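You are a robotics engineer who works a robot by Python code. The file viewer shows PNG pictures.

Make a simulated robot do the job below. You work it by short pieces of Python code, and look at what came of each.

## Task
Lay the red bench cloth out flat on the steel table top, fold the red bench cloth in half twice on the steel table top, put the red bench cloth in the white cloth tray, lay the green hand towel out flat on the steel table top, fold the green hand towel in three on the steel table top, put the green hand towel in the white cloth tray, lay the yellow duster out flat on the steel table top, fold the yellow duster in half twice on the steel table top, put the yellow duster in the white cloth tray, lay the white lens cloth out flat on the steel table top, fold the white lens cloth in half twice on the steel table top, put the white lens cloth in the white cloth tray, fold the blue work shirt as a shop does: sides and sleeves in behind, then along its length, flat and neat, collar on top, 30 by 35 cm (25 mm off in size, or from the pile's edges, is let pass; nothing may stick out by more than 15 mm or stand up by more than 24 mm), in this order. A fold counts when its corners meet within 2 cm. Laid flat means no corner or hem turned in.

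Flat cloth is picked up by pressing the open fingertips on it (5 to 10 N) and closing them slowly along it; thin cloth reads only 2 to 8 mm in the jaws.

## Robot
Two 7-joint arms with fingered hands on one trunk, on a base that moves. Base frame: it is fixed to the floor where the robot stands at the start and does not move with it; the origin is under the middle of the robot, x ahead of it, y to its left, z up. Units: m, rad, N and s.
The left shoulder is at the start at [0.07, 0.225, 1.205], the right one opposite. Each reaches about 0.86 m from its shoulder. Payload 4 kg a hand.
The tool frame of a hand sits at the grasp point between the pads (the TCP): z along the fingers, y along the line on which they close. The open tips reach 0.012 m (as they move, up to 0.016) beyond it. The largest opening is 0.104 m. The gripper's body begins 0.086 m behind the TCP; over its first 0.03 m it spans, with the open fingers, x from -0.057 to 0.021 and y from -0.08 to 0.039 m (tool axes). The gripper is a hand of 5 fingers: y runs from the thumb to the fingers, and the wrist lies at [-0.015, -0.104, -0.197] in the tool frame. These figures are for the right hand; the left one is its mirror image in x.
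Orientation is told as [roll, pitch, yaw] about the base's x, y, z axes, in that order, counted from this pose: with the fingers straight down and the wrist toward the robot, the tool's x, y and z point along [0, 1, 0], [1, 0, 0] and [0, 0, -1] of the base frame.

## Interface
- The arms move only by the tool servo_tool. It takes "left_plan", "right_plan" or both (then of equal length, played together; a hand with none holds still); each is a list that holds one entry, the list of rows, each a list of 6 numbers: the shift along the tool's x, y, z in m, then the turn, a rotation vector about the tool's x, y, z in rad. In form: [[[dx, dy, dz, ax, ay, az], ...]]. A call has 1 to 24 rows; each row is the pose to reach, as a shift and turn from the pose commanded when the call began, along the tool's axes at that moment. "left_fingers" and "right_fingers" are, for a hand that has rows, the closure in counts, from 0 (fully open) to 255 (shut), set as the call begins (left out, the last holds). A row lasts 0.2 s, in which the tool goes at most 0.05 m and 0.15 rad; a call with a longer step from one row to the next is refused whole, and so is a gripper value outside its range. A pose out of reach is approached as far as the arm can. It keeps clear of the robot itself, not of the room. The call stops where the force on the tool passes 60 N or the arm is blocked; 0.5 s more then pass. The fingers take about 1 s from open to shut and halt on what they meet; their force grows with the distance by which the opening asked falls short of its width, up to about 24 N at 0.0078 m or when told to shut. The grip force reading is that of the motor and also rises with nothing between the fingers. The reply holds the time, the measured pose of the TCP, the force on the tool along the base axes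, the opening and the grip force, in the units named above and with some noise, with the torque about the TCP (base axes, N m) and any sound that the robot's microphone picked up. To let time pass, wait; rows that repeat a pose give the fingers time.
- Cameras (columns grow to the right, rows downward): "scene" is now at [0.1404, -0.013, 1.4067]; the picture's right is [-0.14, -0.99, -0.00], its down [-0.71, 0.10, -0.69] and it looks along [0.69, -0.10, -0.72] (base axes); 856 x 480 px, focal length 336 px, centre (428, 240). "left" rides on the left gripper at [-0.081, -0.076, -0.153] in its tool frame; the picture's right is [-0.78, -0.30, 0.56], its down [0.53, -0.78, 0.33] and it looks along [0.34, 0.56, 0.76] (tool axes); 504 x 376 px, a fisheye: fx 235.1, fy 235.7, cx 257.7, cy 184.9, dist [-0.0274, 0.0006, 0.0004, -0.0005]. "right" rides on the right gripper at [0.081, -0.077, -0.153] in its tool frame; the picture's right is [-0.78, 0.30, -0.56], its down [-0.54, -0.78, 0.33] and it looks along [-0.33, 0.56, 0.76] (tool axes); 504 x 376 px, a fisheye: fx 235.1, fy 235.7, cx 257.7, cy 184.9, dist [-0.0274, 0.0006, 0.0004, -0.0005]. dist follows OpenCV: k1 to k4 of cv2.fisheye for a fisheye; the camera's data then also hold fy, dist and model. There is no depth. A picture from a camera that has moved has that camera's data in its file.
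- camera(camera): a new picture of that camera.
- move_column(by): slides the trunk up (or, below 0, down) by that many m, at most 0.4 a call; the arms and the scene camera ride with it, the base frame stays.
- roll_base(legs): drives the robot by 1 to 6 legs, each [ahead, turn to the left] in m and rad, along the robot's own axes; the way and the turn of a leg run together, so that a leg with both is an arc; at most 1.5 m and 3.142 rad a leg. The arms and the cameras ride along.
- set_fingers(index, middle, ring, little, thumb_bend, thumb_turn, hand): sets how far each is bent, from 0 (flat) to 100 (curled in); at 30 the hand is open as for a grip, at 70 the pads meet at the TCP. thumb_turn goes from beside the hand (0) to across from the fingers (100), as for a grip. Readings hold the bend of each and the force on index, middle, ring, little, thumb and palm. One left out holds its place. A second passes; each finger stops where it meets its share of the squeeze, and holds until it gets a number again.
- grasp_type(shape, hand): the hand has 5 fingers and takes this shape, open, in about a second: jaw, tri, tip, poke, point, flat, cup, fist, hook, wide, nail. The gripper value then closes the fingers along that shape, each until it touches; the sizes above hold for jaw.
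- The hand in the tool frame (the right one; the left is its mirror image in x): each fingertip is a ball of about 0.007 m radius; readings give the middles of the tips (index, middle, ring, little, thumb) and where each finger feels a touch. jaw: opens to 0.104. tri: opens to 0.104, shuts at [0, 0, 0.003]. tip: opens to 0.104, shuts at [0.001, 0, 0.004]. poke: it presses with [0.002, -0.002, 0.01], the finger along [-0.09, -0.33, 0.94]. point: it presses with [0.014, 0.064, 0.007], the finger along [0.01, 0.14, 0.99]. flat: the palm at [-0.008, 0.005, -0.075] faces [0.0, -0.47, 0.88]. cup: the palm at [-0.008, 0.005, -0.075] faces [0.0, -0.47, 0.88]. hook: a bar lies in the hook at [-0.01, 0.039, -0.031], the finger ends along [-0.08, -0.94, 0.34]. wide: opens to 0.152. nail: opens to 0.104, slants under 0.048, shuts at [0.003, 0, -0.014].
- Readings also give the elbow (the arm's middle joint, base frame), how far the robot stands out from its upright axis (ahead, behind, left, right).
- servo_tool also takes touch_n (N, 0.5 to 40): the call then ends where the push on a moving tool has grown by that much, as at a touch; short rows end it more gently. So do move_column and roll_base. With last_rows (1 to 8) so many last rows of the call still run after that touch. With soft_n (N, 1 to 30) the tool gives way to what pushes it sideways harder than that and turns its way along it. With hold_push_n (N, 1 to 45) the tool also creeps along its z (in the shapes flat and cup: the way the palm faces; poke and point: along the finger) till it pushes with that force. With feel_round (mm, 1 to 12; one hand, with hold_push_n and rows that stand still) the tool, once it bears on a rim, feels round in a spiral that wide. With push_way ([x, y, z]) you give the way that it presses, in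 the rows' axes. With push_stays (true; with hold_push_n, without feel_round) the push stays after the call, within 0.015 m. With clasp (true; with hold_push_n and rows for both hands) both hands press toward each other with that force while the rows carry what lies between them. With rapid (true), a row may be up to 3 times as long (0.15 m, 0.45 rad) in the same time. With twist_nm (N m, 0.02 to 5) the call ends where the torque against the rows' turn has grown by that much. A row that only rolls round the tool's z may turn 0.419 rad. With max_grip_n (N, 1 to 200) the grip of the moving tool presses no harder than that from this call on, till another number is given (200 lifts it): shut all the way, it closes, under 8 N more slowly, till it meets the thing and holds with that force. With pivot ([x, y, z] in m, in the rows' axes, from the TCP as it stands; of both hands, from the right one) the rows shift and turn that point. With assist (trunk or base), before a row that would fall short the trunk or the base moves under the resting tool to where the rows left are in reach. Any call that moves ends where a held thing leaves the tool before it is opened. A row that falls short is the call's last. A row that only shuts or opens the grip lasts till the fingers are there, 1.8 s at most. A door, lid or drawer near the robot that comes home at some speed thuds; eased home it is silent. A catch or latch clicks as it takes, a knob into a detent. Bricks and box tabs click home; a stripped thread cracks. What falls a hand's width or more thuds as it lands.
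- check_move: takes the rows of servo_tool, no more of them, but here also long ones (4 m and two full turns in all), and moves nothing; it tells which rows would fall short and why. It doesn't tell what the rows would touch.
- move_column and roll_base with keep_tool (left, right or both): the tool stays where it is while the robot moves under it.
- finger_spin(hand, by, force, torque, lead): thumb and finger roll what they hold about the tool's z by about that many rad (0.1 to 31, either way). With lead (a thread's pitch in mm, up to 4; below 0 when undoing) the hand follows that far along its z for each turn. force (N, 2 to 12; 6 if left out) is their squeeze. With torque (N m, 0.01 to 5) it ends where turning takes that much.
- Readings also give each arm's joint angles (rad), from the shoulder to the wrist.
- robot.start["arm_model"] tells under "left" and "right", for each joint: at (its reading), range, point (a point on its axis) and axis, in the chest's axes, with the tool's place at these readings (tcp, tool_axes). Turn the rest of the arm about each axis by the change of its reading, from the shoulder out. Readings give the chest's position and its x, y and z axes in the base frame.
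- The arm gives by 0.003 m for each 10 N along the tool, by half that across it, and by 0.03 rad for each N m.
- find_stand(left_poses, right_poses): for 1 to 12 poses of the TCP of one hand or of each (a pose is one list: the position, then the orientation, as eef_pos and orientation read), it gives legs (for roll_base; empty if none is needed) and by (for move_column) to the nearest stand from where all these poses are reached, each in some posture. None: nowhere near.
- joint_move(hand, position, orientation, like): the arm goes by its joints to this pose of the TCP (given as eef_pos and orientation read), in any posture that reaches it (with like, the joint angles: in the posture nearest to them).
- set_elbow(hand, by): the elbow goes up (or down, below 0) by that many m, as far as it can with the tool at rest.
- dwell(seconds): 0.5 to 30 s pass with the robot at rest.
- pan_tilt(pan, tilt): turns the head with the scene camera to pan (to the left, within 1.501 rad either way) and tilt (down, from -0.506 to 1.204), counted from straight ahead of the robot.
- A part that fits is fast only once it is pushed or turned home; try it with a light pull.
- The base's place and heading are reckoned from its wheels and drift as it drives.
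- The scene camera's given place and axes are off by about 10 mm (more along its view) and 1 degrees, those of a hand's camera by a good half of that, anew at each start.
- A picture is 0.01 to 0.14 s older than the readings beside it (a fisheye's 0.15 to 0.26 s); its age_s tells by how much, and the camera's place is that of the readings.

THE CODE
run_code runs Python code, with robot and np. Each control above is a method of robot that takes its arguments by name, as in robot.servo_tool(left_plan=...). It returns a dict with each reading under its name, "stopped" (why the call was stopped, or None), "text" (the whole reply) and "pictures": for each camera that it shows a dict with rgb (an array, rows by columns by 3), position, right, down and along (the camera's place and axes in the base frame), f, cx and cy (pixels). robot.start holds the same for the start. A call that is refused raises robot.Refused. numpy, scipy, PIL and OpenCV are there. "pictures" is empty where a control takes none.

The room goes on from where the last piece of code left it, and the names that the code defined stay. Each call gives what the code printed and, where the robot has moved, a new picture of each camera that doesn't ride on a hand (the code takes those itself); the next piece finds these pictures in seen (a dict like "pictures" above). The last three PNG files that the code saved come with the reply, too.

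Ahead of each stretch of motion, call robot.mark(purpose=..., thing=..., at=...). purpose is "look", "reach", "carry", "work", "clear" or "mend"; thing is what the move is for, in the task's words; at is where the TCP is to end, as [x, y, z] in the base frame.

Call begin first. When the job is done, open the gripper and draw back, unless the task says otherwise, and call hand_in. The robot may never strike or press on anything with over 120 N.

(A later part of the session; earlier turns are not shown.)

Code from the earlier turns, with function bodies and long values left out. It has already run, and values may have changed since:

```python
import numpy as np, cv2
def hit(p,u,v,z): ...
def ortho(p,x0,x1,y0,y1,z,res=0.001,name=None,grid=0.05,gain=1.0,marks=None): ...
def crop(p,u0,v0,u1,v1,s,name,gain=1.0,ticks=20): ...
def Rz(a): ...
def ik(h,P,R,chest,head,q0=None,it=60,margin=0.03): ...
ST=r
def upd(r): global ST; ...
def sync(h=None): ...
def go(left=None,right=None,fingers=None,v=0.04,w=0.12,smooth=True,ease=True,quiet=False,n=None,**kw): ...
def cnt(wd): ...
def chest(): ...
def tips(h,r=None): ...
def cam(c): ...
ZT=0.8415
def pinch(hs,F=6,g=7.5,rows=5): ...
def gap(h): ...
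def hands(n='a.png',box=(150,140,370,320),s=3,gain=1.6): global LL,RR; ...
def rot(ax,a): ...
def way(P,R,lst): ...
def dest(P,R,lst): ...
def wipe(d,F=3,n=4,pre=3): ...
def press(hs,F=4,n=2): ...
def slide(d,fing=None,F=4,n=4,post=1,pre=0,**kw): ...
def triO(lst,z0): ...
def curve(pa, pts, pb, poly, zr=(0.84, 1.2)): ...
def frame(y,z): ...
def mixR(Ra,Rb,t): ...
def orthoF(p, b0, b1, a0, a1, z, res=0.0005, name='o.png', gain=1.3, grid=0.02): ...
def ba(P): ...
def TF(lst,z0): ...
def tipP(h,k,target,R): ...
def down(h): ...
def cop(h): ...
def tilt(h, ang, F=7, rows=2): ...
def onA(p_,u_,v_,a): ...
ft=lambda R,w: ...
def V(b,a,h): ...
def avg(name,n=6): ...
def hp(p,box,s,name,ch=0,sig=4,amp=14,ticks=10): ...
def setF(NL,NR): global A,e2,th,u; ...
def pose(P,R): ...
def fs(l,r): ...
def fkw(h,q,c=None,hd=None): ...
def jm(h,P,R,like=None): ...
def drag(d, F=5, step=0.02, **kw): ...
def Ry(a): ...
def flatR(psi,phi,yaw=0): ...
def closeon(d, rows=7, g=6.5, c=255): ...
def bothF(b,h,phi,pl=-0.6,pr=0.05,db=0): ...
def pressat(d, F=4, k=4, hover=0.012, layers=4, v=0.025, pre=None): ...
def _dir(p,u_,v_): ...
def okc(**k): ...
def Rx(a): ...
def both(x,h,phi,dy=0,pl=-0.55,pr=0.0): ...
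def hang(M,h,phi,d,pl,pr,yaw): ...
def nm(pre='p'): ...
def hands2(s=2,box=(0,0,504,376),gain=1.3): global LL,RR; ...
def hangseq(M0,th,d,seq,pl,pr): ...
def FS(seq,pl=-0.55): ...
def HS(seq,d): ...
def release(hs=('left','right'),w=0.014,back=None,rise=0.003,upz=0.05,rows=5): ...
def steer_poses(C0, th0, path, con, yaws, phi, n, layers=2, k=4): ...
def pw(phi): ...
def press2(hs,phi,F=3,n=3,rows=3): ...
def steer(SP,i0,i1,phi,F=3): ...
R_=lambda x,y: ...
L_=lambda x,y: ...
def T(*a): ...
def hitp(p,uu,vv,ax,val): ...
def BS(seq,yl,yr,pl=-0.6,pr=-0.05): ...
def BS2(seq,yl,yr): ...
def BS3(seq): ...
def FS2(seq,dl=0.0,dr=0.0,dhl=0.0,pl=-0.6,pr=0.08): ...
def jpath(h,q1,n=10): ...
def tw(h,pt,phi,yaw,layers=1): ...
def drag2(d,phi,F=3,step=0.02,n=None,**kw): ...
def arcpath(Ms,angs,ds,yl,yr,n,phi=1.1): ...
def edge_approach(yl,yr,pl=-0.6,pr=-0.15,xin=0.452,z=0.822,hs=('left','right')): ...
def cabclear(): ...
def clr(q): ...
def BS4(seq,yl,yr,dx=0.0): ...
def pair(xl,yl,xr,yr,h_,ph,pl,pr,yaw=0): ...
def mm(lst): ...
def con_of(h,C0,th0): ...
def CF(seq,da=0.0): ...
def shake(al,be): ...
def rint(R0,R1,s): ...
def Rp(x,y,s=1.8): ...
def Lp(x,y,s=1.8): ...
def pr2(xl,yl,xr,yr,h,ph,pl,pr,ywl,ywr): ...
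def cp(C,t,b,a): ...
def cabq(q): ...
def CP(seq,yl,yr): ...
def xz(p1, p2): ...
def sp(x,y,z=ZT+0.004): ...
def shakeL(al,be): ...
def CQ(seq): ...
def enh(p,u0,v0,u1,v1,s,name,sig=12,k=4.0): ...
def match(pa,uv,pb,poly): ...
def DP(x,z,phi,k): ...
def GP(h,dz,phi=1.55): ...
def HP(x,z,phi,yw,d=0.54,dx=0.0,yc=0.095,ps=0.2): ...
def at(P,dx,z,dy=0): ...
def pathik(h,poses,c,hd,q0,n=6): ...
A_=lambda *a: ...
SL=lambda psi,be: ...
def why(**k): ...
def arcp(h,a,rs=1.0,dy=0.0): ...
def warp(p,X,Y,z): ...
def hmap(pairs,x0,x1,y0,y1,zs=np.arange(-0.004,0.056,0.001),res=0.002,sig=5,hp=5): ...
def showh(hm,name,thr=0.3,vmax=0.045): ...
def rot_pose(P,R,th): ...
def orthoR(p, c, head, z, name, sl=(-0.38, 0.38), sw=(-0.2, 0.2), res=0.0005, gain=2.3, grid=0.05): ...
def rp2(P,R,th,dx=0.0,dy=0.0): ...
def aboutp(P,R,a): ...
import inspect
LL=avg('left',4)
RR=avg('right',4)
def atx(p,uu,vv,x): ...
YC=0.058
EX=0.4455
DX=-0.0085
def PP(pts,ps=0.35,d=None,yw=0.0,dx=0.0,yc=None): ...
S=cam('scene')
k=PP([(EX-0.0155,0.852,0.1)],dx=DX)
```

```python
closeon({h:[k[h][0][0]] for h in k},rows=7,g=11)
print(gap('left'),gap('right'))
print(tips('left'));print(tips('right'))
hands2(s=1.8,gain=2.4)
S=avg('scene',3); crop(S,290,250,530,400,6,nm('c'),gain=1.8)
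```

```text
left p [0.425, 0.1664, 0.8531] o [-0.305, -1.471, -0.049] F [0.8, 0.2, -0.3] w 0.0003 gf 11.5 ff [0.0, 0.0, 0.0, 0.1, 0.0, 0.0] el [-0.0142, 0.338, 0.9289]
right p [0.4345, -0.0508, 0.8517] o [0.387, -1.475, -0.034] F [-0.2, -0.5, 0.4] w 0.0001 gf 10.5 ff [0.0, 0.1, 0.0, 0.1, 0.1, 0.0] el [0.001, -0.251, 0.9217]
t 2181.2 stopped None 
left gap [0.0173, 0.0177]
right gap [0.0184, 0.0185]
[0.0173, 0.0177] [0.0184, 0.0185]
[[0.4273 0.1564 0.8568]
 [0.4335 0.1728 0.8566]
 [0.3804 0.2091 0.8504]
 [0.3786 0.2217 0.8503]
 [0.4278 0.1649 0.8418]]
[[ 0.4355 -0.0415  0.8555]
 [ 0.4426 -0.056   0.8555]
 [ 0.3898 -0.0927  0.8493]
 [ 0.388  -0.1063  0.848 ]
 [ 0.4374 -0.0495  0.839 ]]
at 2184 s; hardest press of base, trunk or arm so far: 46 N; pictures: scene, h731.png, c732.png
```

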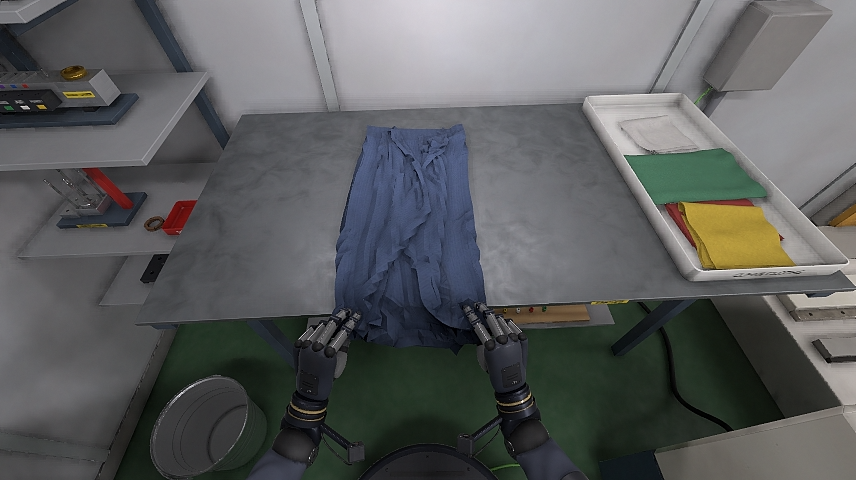

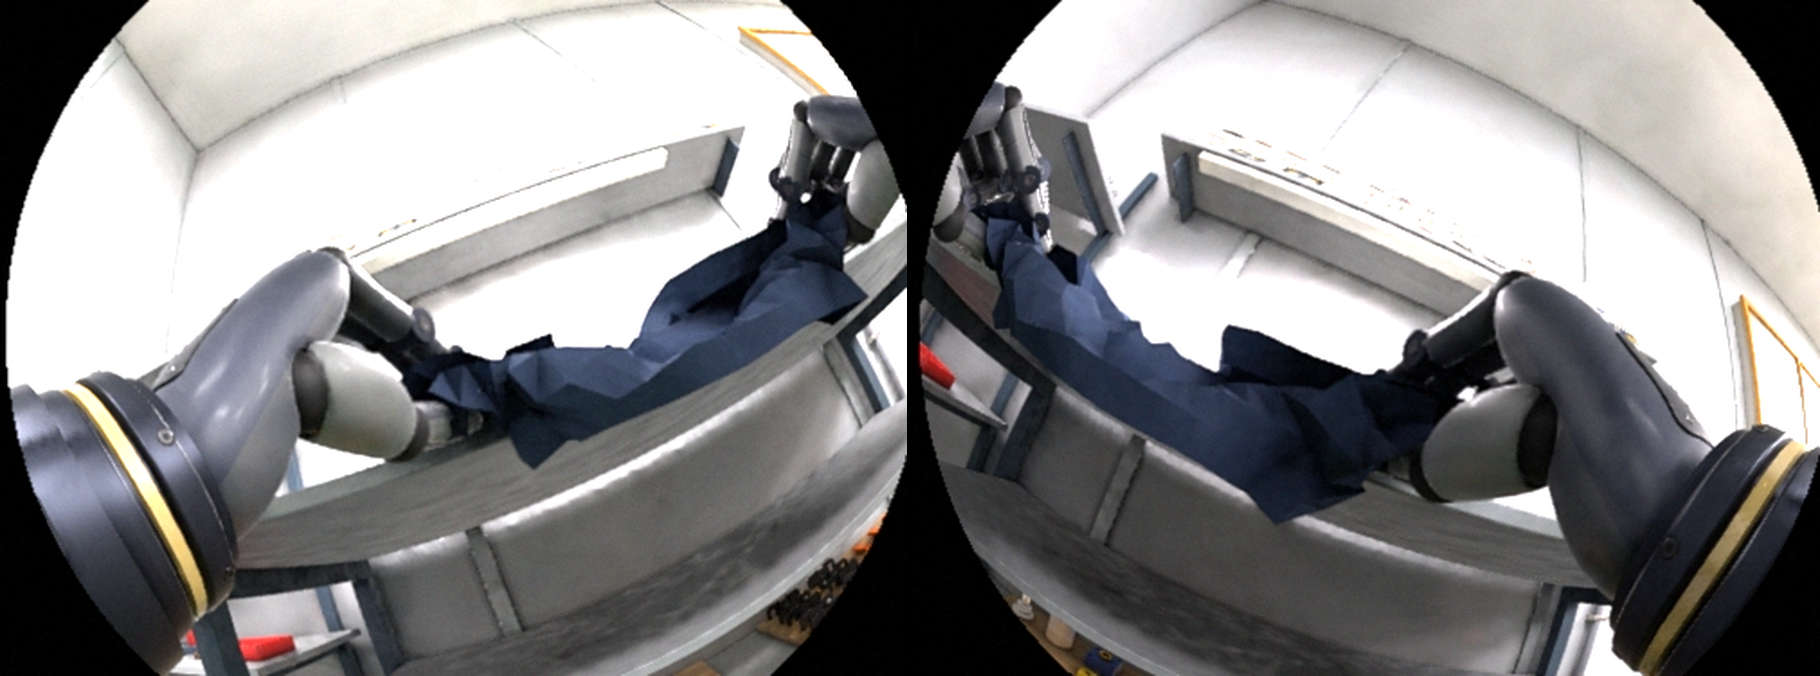

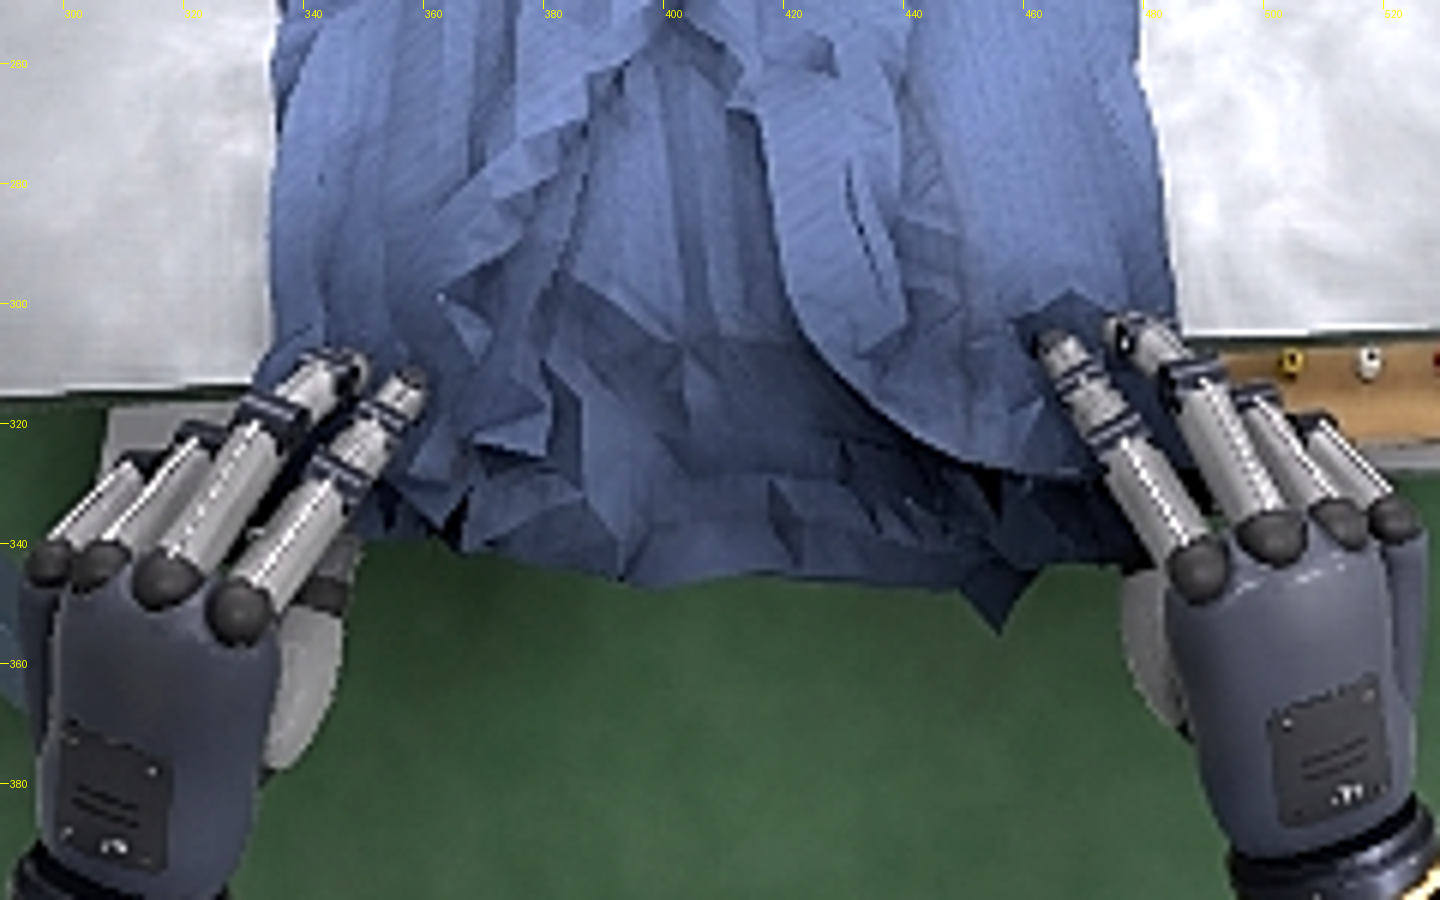

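```python
T((LL,297,260),(RR,52,183))
T((LL,481,165),(RR,206,290),(S,456,355))
T((RR,206,290),(S,456,355))
crop(LL,200,150,400,290,6,nm('c'),gain=3.0)
crop(RR,130,160,330,300,6,nm('c'),gain=3.0)
k=PP([(0.415,0.875,0.2),(0.39,0.91,0.4),(0.375,0.935,0.6)],dx=DX); print(why(**k))
```

```text
[0.4267 0.1434 0.8081] [0.0027, 0.0027]
[ 0.3768 -0.023   0.7938] [0.0019, 0.0021, 0.0007]
[ 0.3755 -0.0231  0.7958] [0.0005, 0.0005]
[]
at 2186 s; hardest press of base, trunk or arm so far: 46 N; pictures: scene, c733.png, c734.png
```

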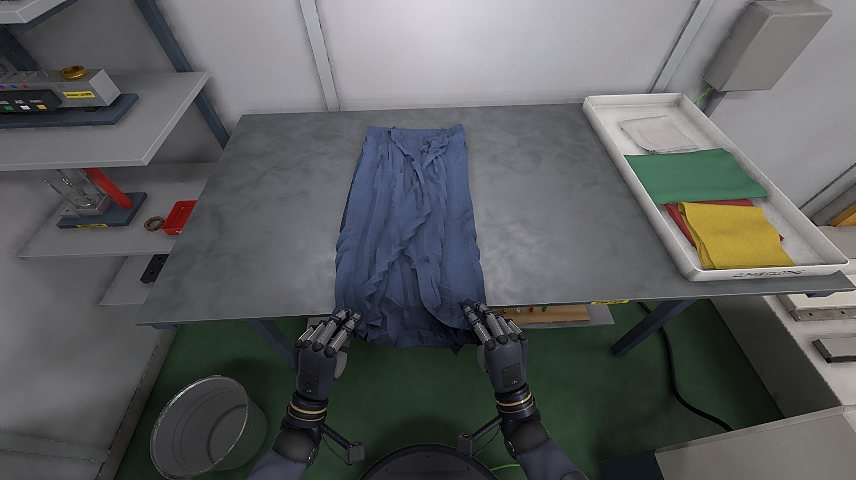

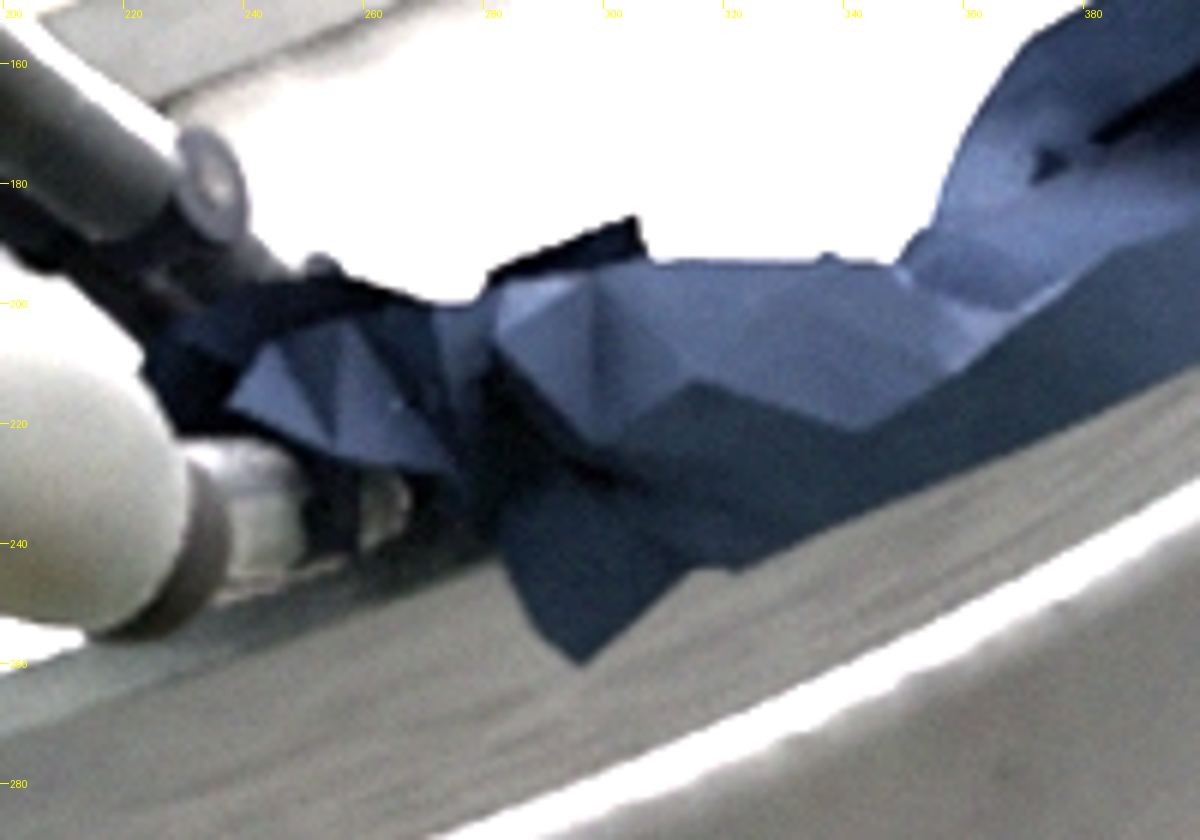

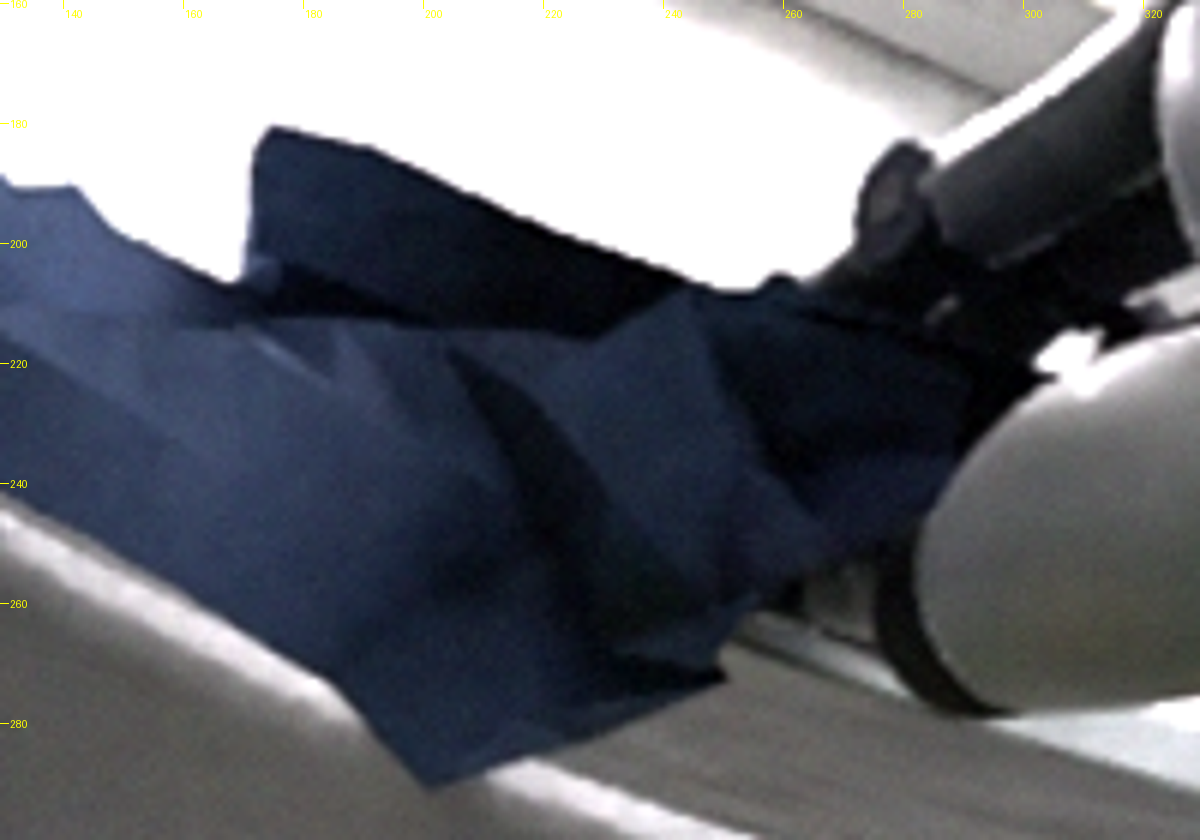

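```python
robot.mark(purpose='work',thing='blue work shirt',at=[0.375,0.168,1.055])
k=PP([(0.415,0.875,0.2),(0.39,0.91,0.4),(0.375,0.935,0.65)],dx=DX,d=0.220)
if okc(**k):
    go(**k,v=0.016,w=0.08)
    upd(robot.move_column(by=0.11)); sync()
print(gap('left'),gap('right'),chest())
print(tips('left'));print(tips('right'))
hands2(s=1.8,gain=2.2)
S=avg('scene',3); crop(S,260,100,560,420,4,nm('c'),gain=1.8)
```

```text
left p [0.3711, 0.1689, 0.9347] o [-0.351, -0.919, 0.001] F [-0.3, 0.8, -0.9] w 0.0003 gf 11.0 ff [0.0, 0.0, 0.0, 0.0, 0.1, 0.0] el [-0.1277, 0.3409, 1.0108]
right p [0.3792, -0.0517, 0.933] o [0.344, -0.916, 0.004] F [0.7, 0.2, -1.0] w 0.0001 gf 11.1 ff [0.0, 0.1, 0.0, 0.1, 0.0, 0.1] el [-0.1205, -0.2274, 0.99]
t 2188.1 stopped None 
[0.0169, 0.0177] [0.0191, 0.0188] (array([0.038 , 0.0371, 1.3361]), 0.003)
[[0.3739 0.1578 1.0456]
 [0.3803 0.1738 1.0417]
 [0.3262 0.214  1.0722]
 [0.3261 0.2261 1.0711]
 [0.3677 0.1658 1.0321]]
[[ 0.3834 -0.0418  1.0474]
 [ 0.3896 -0.0605  1.0405]
 [ 0.336  -0.0972  1.0729]
 [ 0.3353 -0.11    1.0732]
 [ 0.3765 -0.0502  1.0317]]
at 2191 s; hardest press of base, trunk or arm so far: 46 N; pictures: scene, h735.png, c736.png
```

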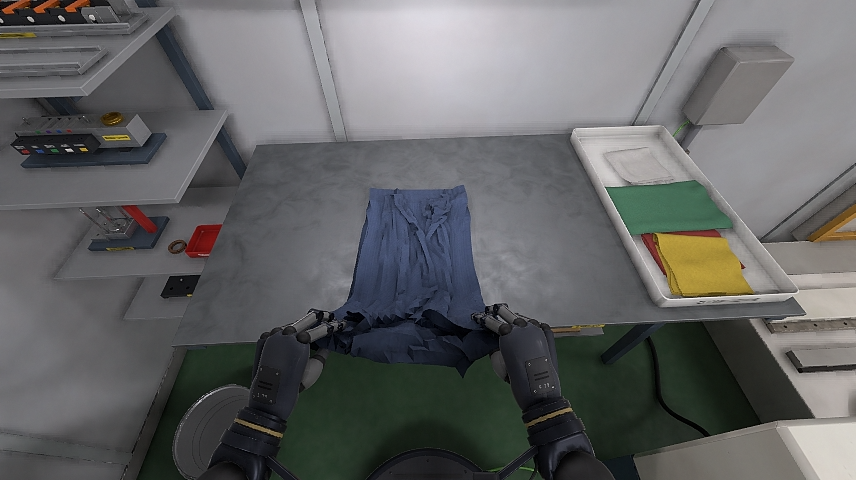

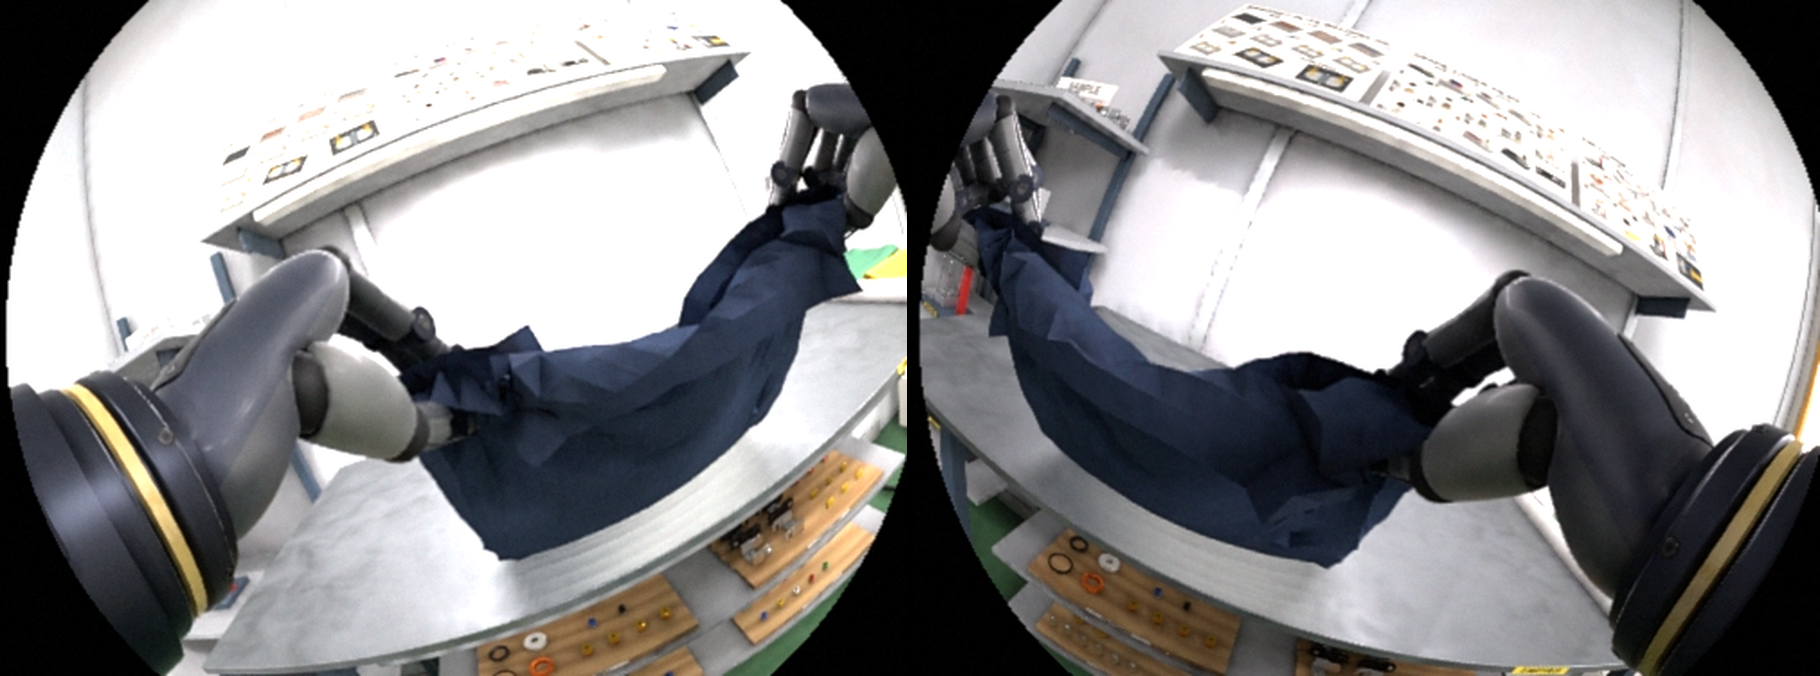

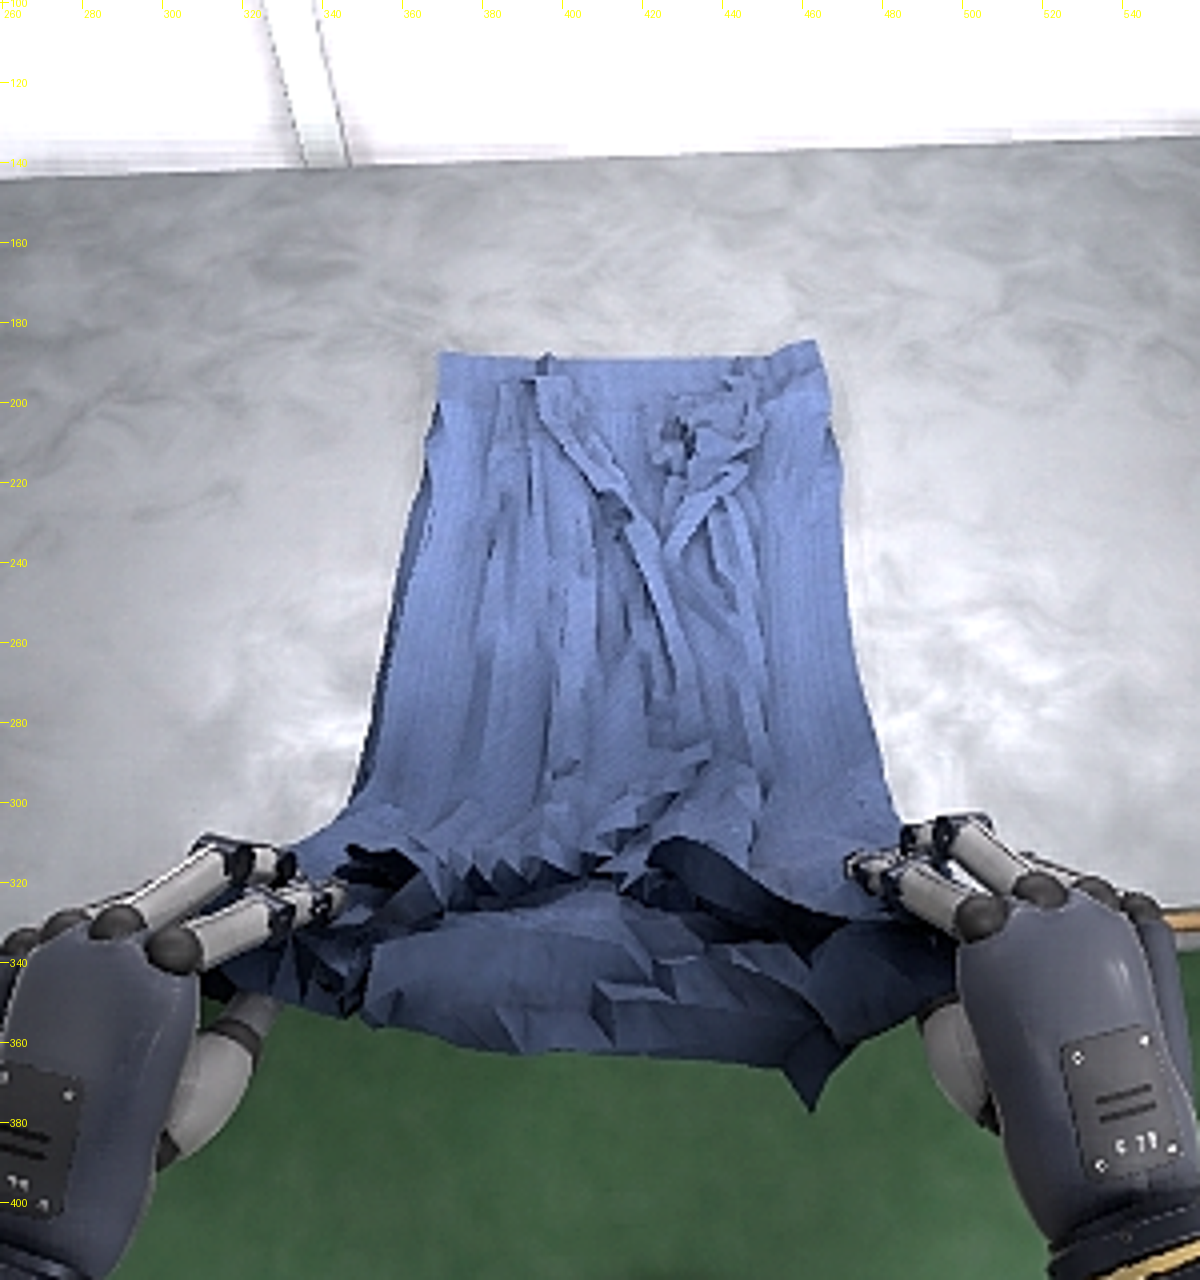

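```python
ortho(S,0.50,0.98,-0.15,0.28,ZT+0.008,res=0.0005,name=nm('o'),grid=0.05,gain=2.0)
for a in [(369.5,187),(463,184),(415,189)]: print(np.round(hit(S,*a,ZT+0.006),4))
for b in [(0.375,1.04,0.65)]:
    pass
print(ST['left']['eef_pos'] if 'left' in ST else ST.keys())
```

```text
[0.8838 0.1963 0.8475]
[ 0.893  -0.0752  0.8475]
[0.8739 0.0643 0.8475]
dict_keys(['stopped', 'text', 't', 'left_eef_pos', 'left_orientation', 'left_force', 'left_ft_torque', 'left_gripper_width', 'left_gripper_force', 'left_shape', 'left_bend', 'left_finger forces', 'left_fingertips', 'left_joint angles', 'left_elbow', 'right_eef_pos', 'right_orientation', 'right_force', 'right_ft_torque', 'right_gripper_width', 'right_gripper_force', 'right_shape', 'right_bend', 'right_finger forces', 'right_fingertips', 'right_joint angles', 'right_elbow', 'trunk travel left (down, up)', 'robot x, y, heading', 'stands out', 'chest position', 'chest axes', 'head pan, tilt', 'hardest press of base, trunk or arm so far', 'stops so far', 'pictures'])
at 2191 s; hardest press of base, trunk or arm so far: 46 N; pictures: o737.png
```

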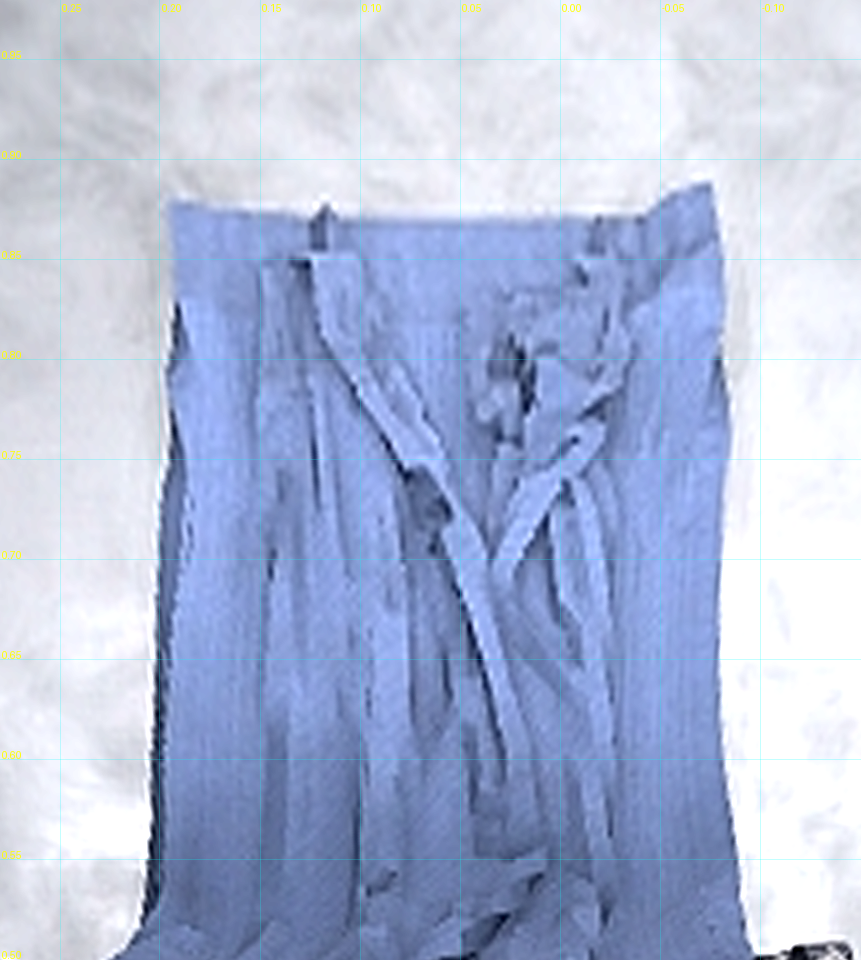

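```python
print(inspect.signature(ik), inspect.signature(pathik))
for cz in (1.336,1.27):
  ch=np.array([0.22,0.037,cz])
  for p in [(0.67,1.06,1.2),(0.75,1.0,1.7),(0.82,0.94,1.95),(0.877,0.885,1.75),(0.877,0.885,1.95),(0.92,0.885,1.7),(0.96,0.89,1.45)]:
    l,r=HP(*p,0,d=0.22,yc=YC,ps=0.35)
    a=ik('left',l[0],l[1],ch,0.003); b=ik('right',r[0],r[1],ch,0.003)
    print(cz,p,np.round(a[0],2),np.round(a[1],4),np.round(b[1],4),np.round(a[2],2),np.round(b[2],2))
print([j['range'] for j in robot.start['arm_model']['left']['joints']] if 'joints' in robot.start['arm_model']['left'] else robot.start['arm_model']['left'].keys())
```

```text
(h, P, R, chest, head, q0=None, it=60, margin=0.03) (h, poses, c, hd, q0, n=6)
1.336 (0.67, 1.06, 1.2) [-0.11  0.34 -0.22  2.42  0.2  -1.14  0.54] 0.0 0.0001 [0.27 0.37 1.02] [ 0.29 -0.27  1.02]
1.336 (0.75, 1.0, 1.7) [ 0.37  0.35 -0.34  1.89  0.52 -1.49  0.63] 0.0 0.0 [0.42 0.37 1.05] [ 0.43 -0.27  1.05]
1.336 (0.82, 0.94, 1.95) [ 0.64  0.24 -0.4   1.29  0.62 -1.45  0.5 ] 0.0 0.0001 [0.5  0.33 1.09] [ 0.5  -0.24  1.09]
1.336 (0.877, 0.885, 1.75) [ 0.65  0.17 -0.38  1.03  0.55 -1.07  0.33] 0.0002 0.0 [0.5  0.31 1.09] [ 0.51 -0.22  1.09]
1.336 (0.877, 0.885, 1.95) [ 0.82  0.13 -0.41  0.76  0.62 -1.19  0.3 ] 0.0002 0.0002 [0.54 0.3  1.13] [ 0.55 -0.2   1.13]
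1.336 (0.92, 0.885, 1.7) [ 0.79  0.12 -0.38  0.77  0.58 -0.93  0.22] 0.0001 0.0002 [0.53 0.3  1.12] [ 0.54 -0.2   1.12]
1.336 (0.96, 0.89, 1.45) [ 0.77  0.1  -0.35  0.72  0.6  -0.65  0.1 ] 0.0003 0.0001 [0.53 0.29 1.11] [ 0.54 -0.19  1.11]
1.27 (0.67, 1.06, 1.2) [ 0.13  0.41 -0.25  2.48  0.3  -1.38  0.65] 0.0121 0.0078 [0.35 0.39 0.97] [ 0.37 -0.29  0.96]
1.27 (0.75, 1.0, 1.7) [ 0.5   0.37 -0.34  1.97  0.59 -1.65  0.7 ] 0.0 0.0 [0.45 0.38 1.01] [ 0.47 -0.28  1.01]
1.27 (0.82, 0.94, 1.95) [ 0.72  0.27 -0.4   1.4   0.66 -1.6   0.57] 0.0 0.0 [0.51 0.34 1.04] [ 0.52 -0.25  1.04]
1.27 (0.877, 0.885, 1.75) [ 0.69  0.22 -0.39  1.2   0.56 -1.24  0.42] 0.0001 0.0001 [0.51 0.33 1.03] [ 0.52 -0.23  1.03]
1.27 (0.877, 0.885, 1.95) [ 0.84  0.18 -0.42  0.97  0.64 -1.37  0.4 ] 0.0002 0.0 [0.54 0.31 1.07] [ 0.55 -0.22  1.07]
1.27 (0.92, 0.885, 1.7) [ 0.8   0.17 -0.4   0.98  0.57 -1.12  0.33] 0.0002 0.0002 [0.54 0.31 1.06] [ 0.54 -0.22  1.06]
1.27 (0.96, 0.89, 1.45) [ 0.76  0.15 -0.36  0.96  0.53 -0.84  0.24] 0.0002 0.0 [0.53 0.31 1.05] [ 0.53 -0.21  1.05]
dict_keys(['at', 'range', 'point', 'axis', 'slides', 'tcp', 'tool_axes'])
at 2191 s; hardest press of base, trunk or arm so far: 46 N; pictures: none, as the robot has not moved
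```

```python
robot.mark(purpose='work',thing='blue work shirt',at=[0.877,0.168,0.885])
k=PP([(0.43,1.055,0.95),(0.495,1.06,1.2)],dx=0.0,d=0.222)
print(why(**k))
if okc(**k):
    go(**k,v=0.02,w=0.1)
    upd(robot.roll_base(legs=[[0.175,0.0]])); sync()
print(gap('left'),gap('right'),chest(),ST['left_eef_pos'],ST['right_eef_pos'],ST['stopped'])
hands2(s=1.8,gain=2.0)
S=avg('scene',3); crop(S,260,160,560,440,4,nm('c'),gain=1.8)
```

```text
[]
left p [0.4936, 0.1715, 1.0616] o [-0.355, -0.375, 0.0] F [1.1, 0.5, -1.1] w 0.0003 gf 10.8 ff [0.1, 0.0, 0.1, 0.1, 0.1, 0.1] el [0.0886, 0.3249, 1.0113]
right p [0.4919, -0.0551, 1.0608] o [0.349, -0.366, 0.002] F [0.3, -0.1, -0.7] w 0.0001 gf 11.3 ff [0.1, 0.0, 0.0, 0.0, 0.0, 0.0] el [0.0928, -0.202, 1.0047]
t 2193.0 stopped None 
[0.0169, 0.0177] [0.0191, 0.0188] (array([0.2147, 0.0369, 1.3353]), 0.008) [0.6724, 0.1745, 1.0616] [0.6708, -0.0512, 1.0605] None
at 2196 s; hardest press of base, trunk or arm so far: 46 N; pictures: scene, h738.png, c739.png
```

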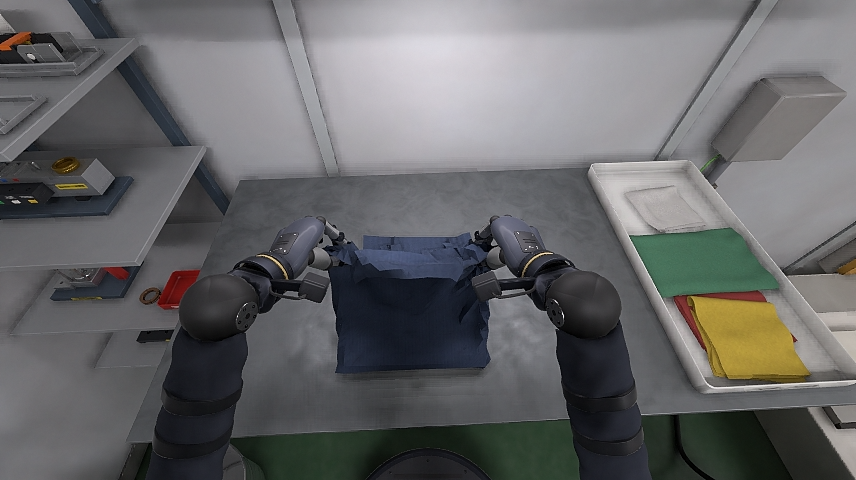

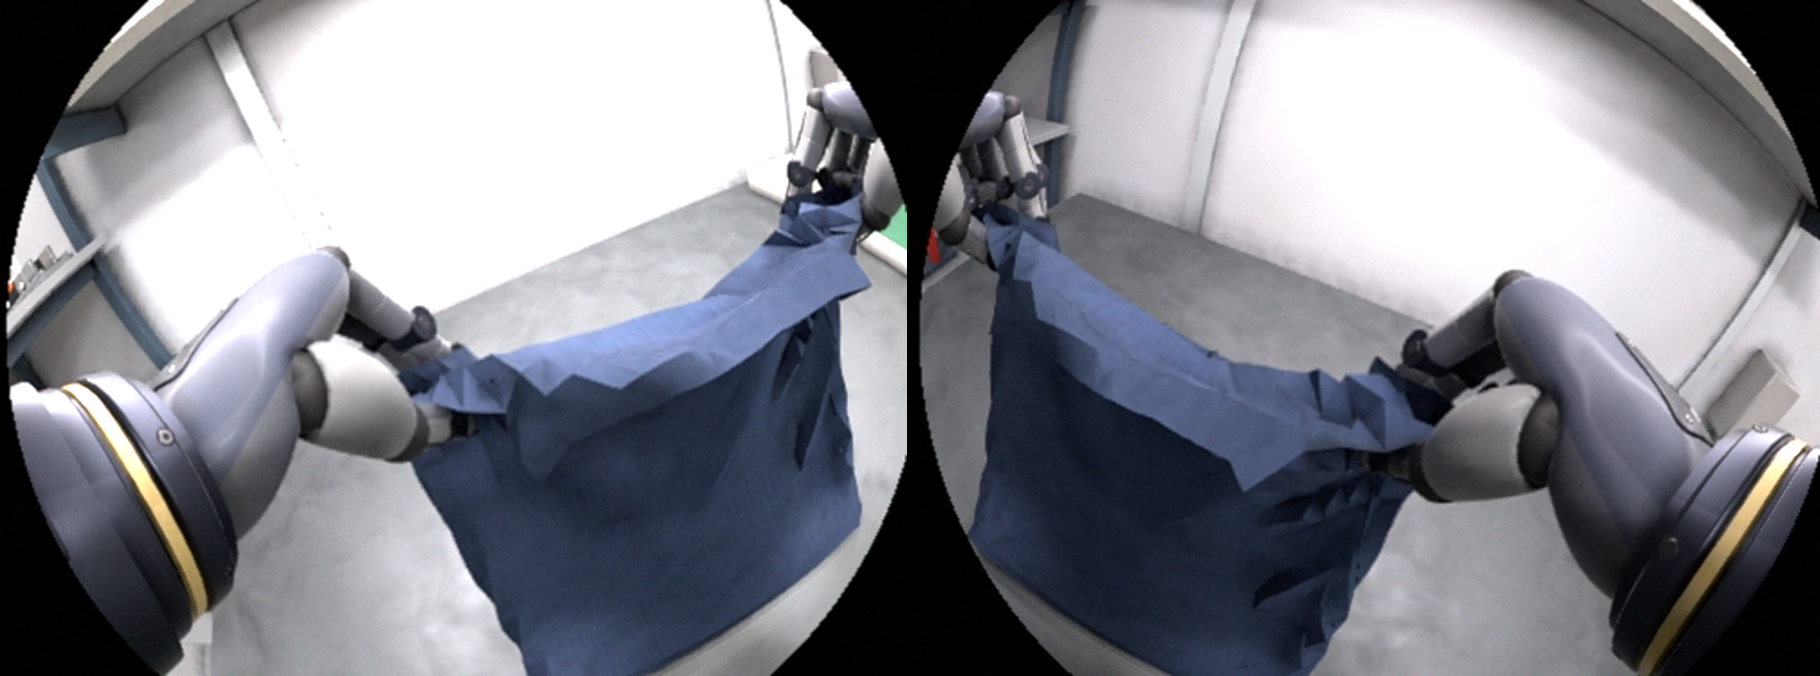

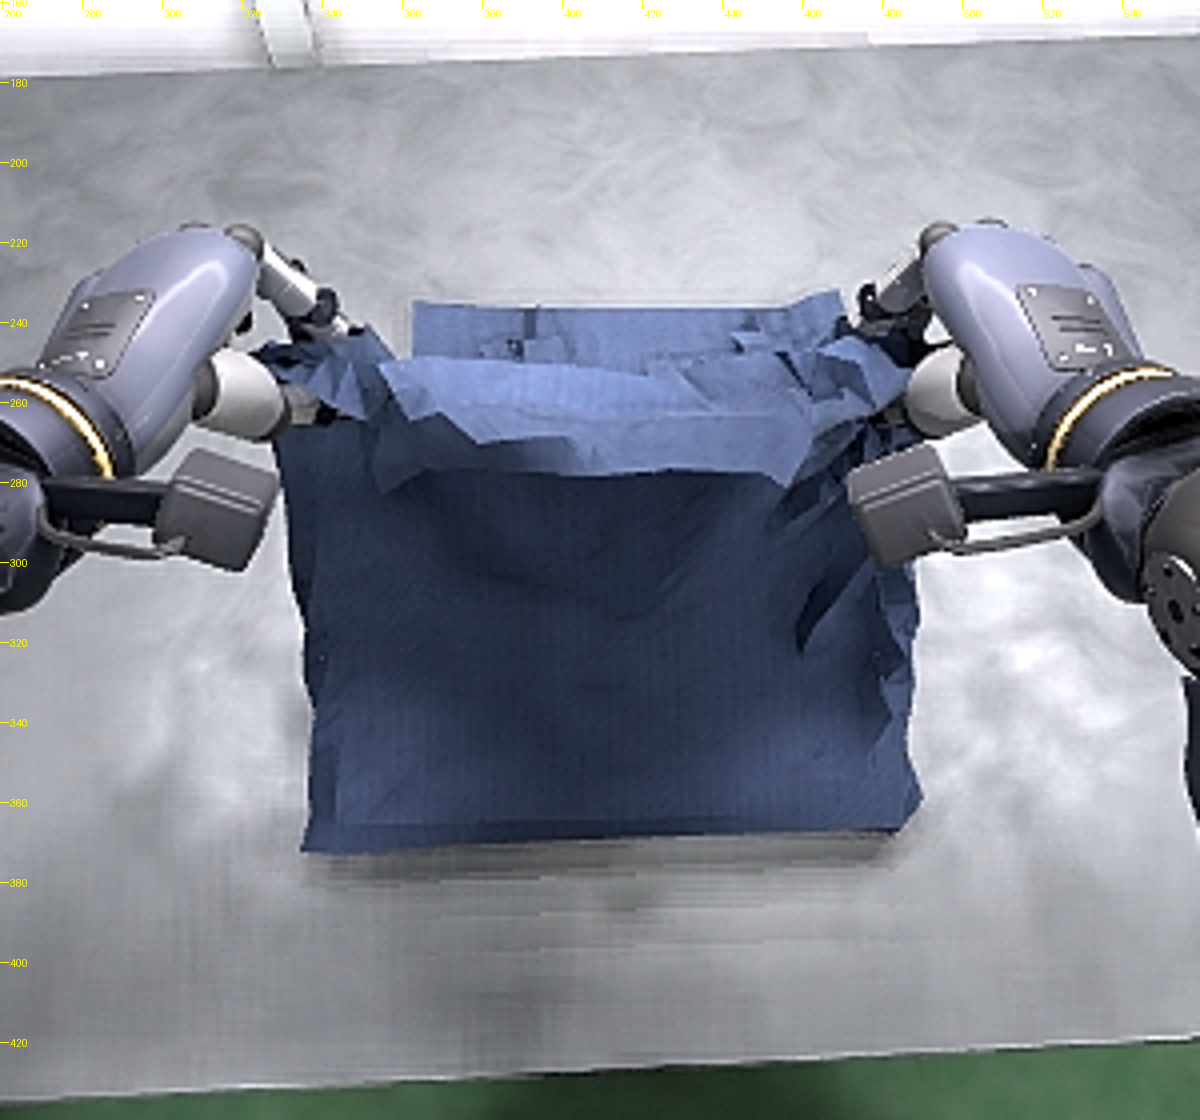

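```python
for a in [(362.5,234.5),(469,232),(415,236.5)]: print(np.round(hit(S,*a,ZT+0.006),4))
print(np.round(hit(S,335,372,ZT+0.02),4),np.round(hit(S,484,367,ZT+0.02),4))
YC=0.060
k=PP([(0.73,1.025,1.55),(0.78,0.985,1.85),(0.815,0.955,2.05)],dx=0.006,d=0.218)
print(why(**k))
if okc(**k):
    go(**k,v=0.016,w=0.1)
print(gap('left'),gap('right'),chest())
hands2(s=1.8,gain=2.0)
S=avg('scene',3); crop(S,260,140,560,420,4,nm('c'),gain=1.8)
```

```text
[0.8815 0.2005 0.8475]
[ 0.8886 -0.0738  0.8475]
[0.8744 0.0652 0.8475]
[0.5342 0.2087 0.8615] [ 0.5434 -0.0762  0.8615]
[]
left p [0.8141, 0.1669, 0.9559] o [-0.348, 0.481, -0.005] F [0.0, -0.2, 0.1] w 0.0003 gf 10.7 ff [0.0, 0.1, 0.0, 0.1, 0.0, 0.0] el [0.5116, 0.3248, 1.1064]
right p [0.8106, -0.0501, 0.956] o [0.346, 0.477, -0.002] F [0.1, 0.0, -0.7] w 0.0001 gf 11.0 ff [0.1, 0.0, 0.1, 0.0, 0.0, 0.0] el [0.5133, -0.2375, 1.1044]
t 2199.4 stopped None 
[0.0169, 0.0177] [0.0189, 0.0179] (array([0.2122, 0.0366, 1.3359]), 0.008)
at 2200 s; hardest press of base, trunk or arm so far: 46 N; pictures: scene, h740.png, c741.png
```

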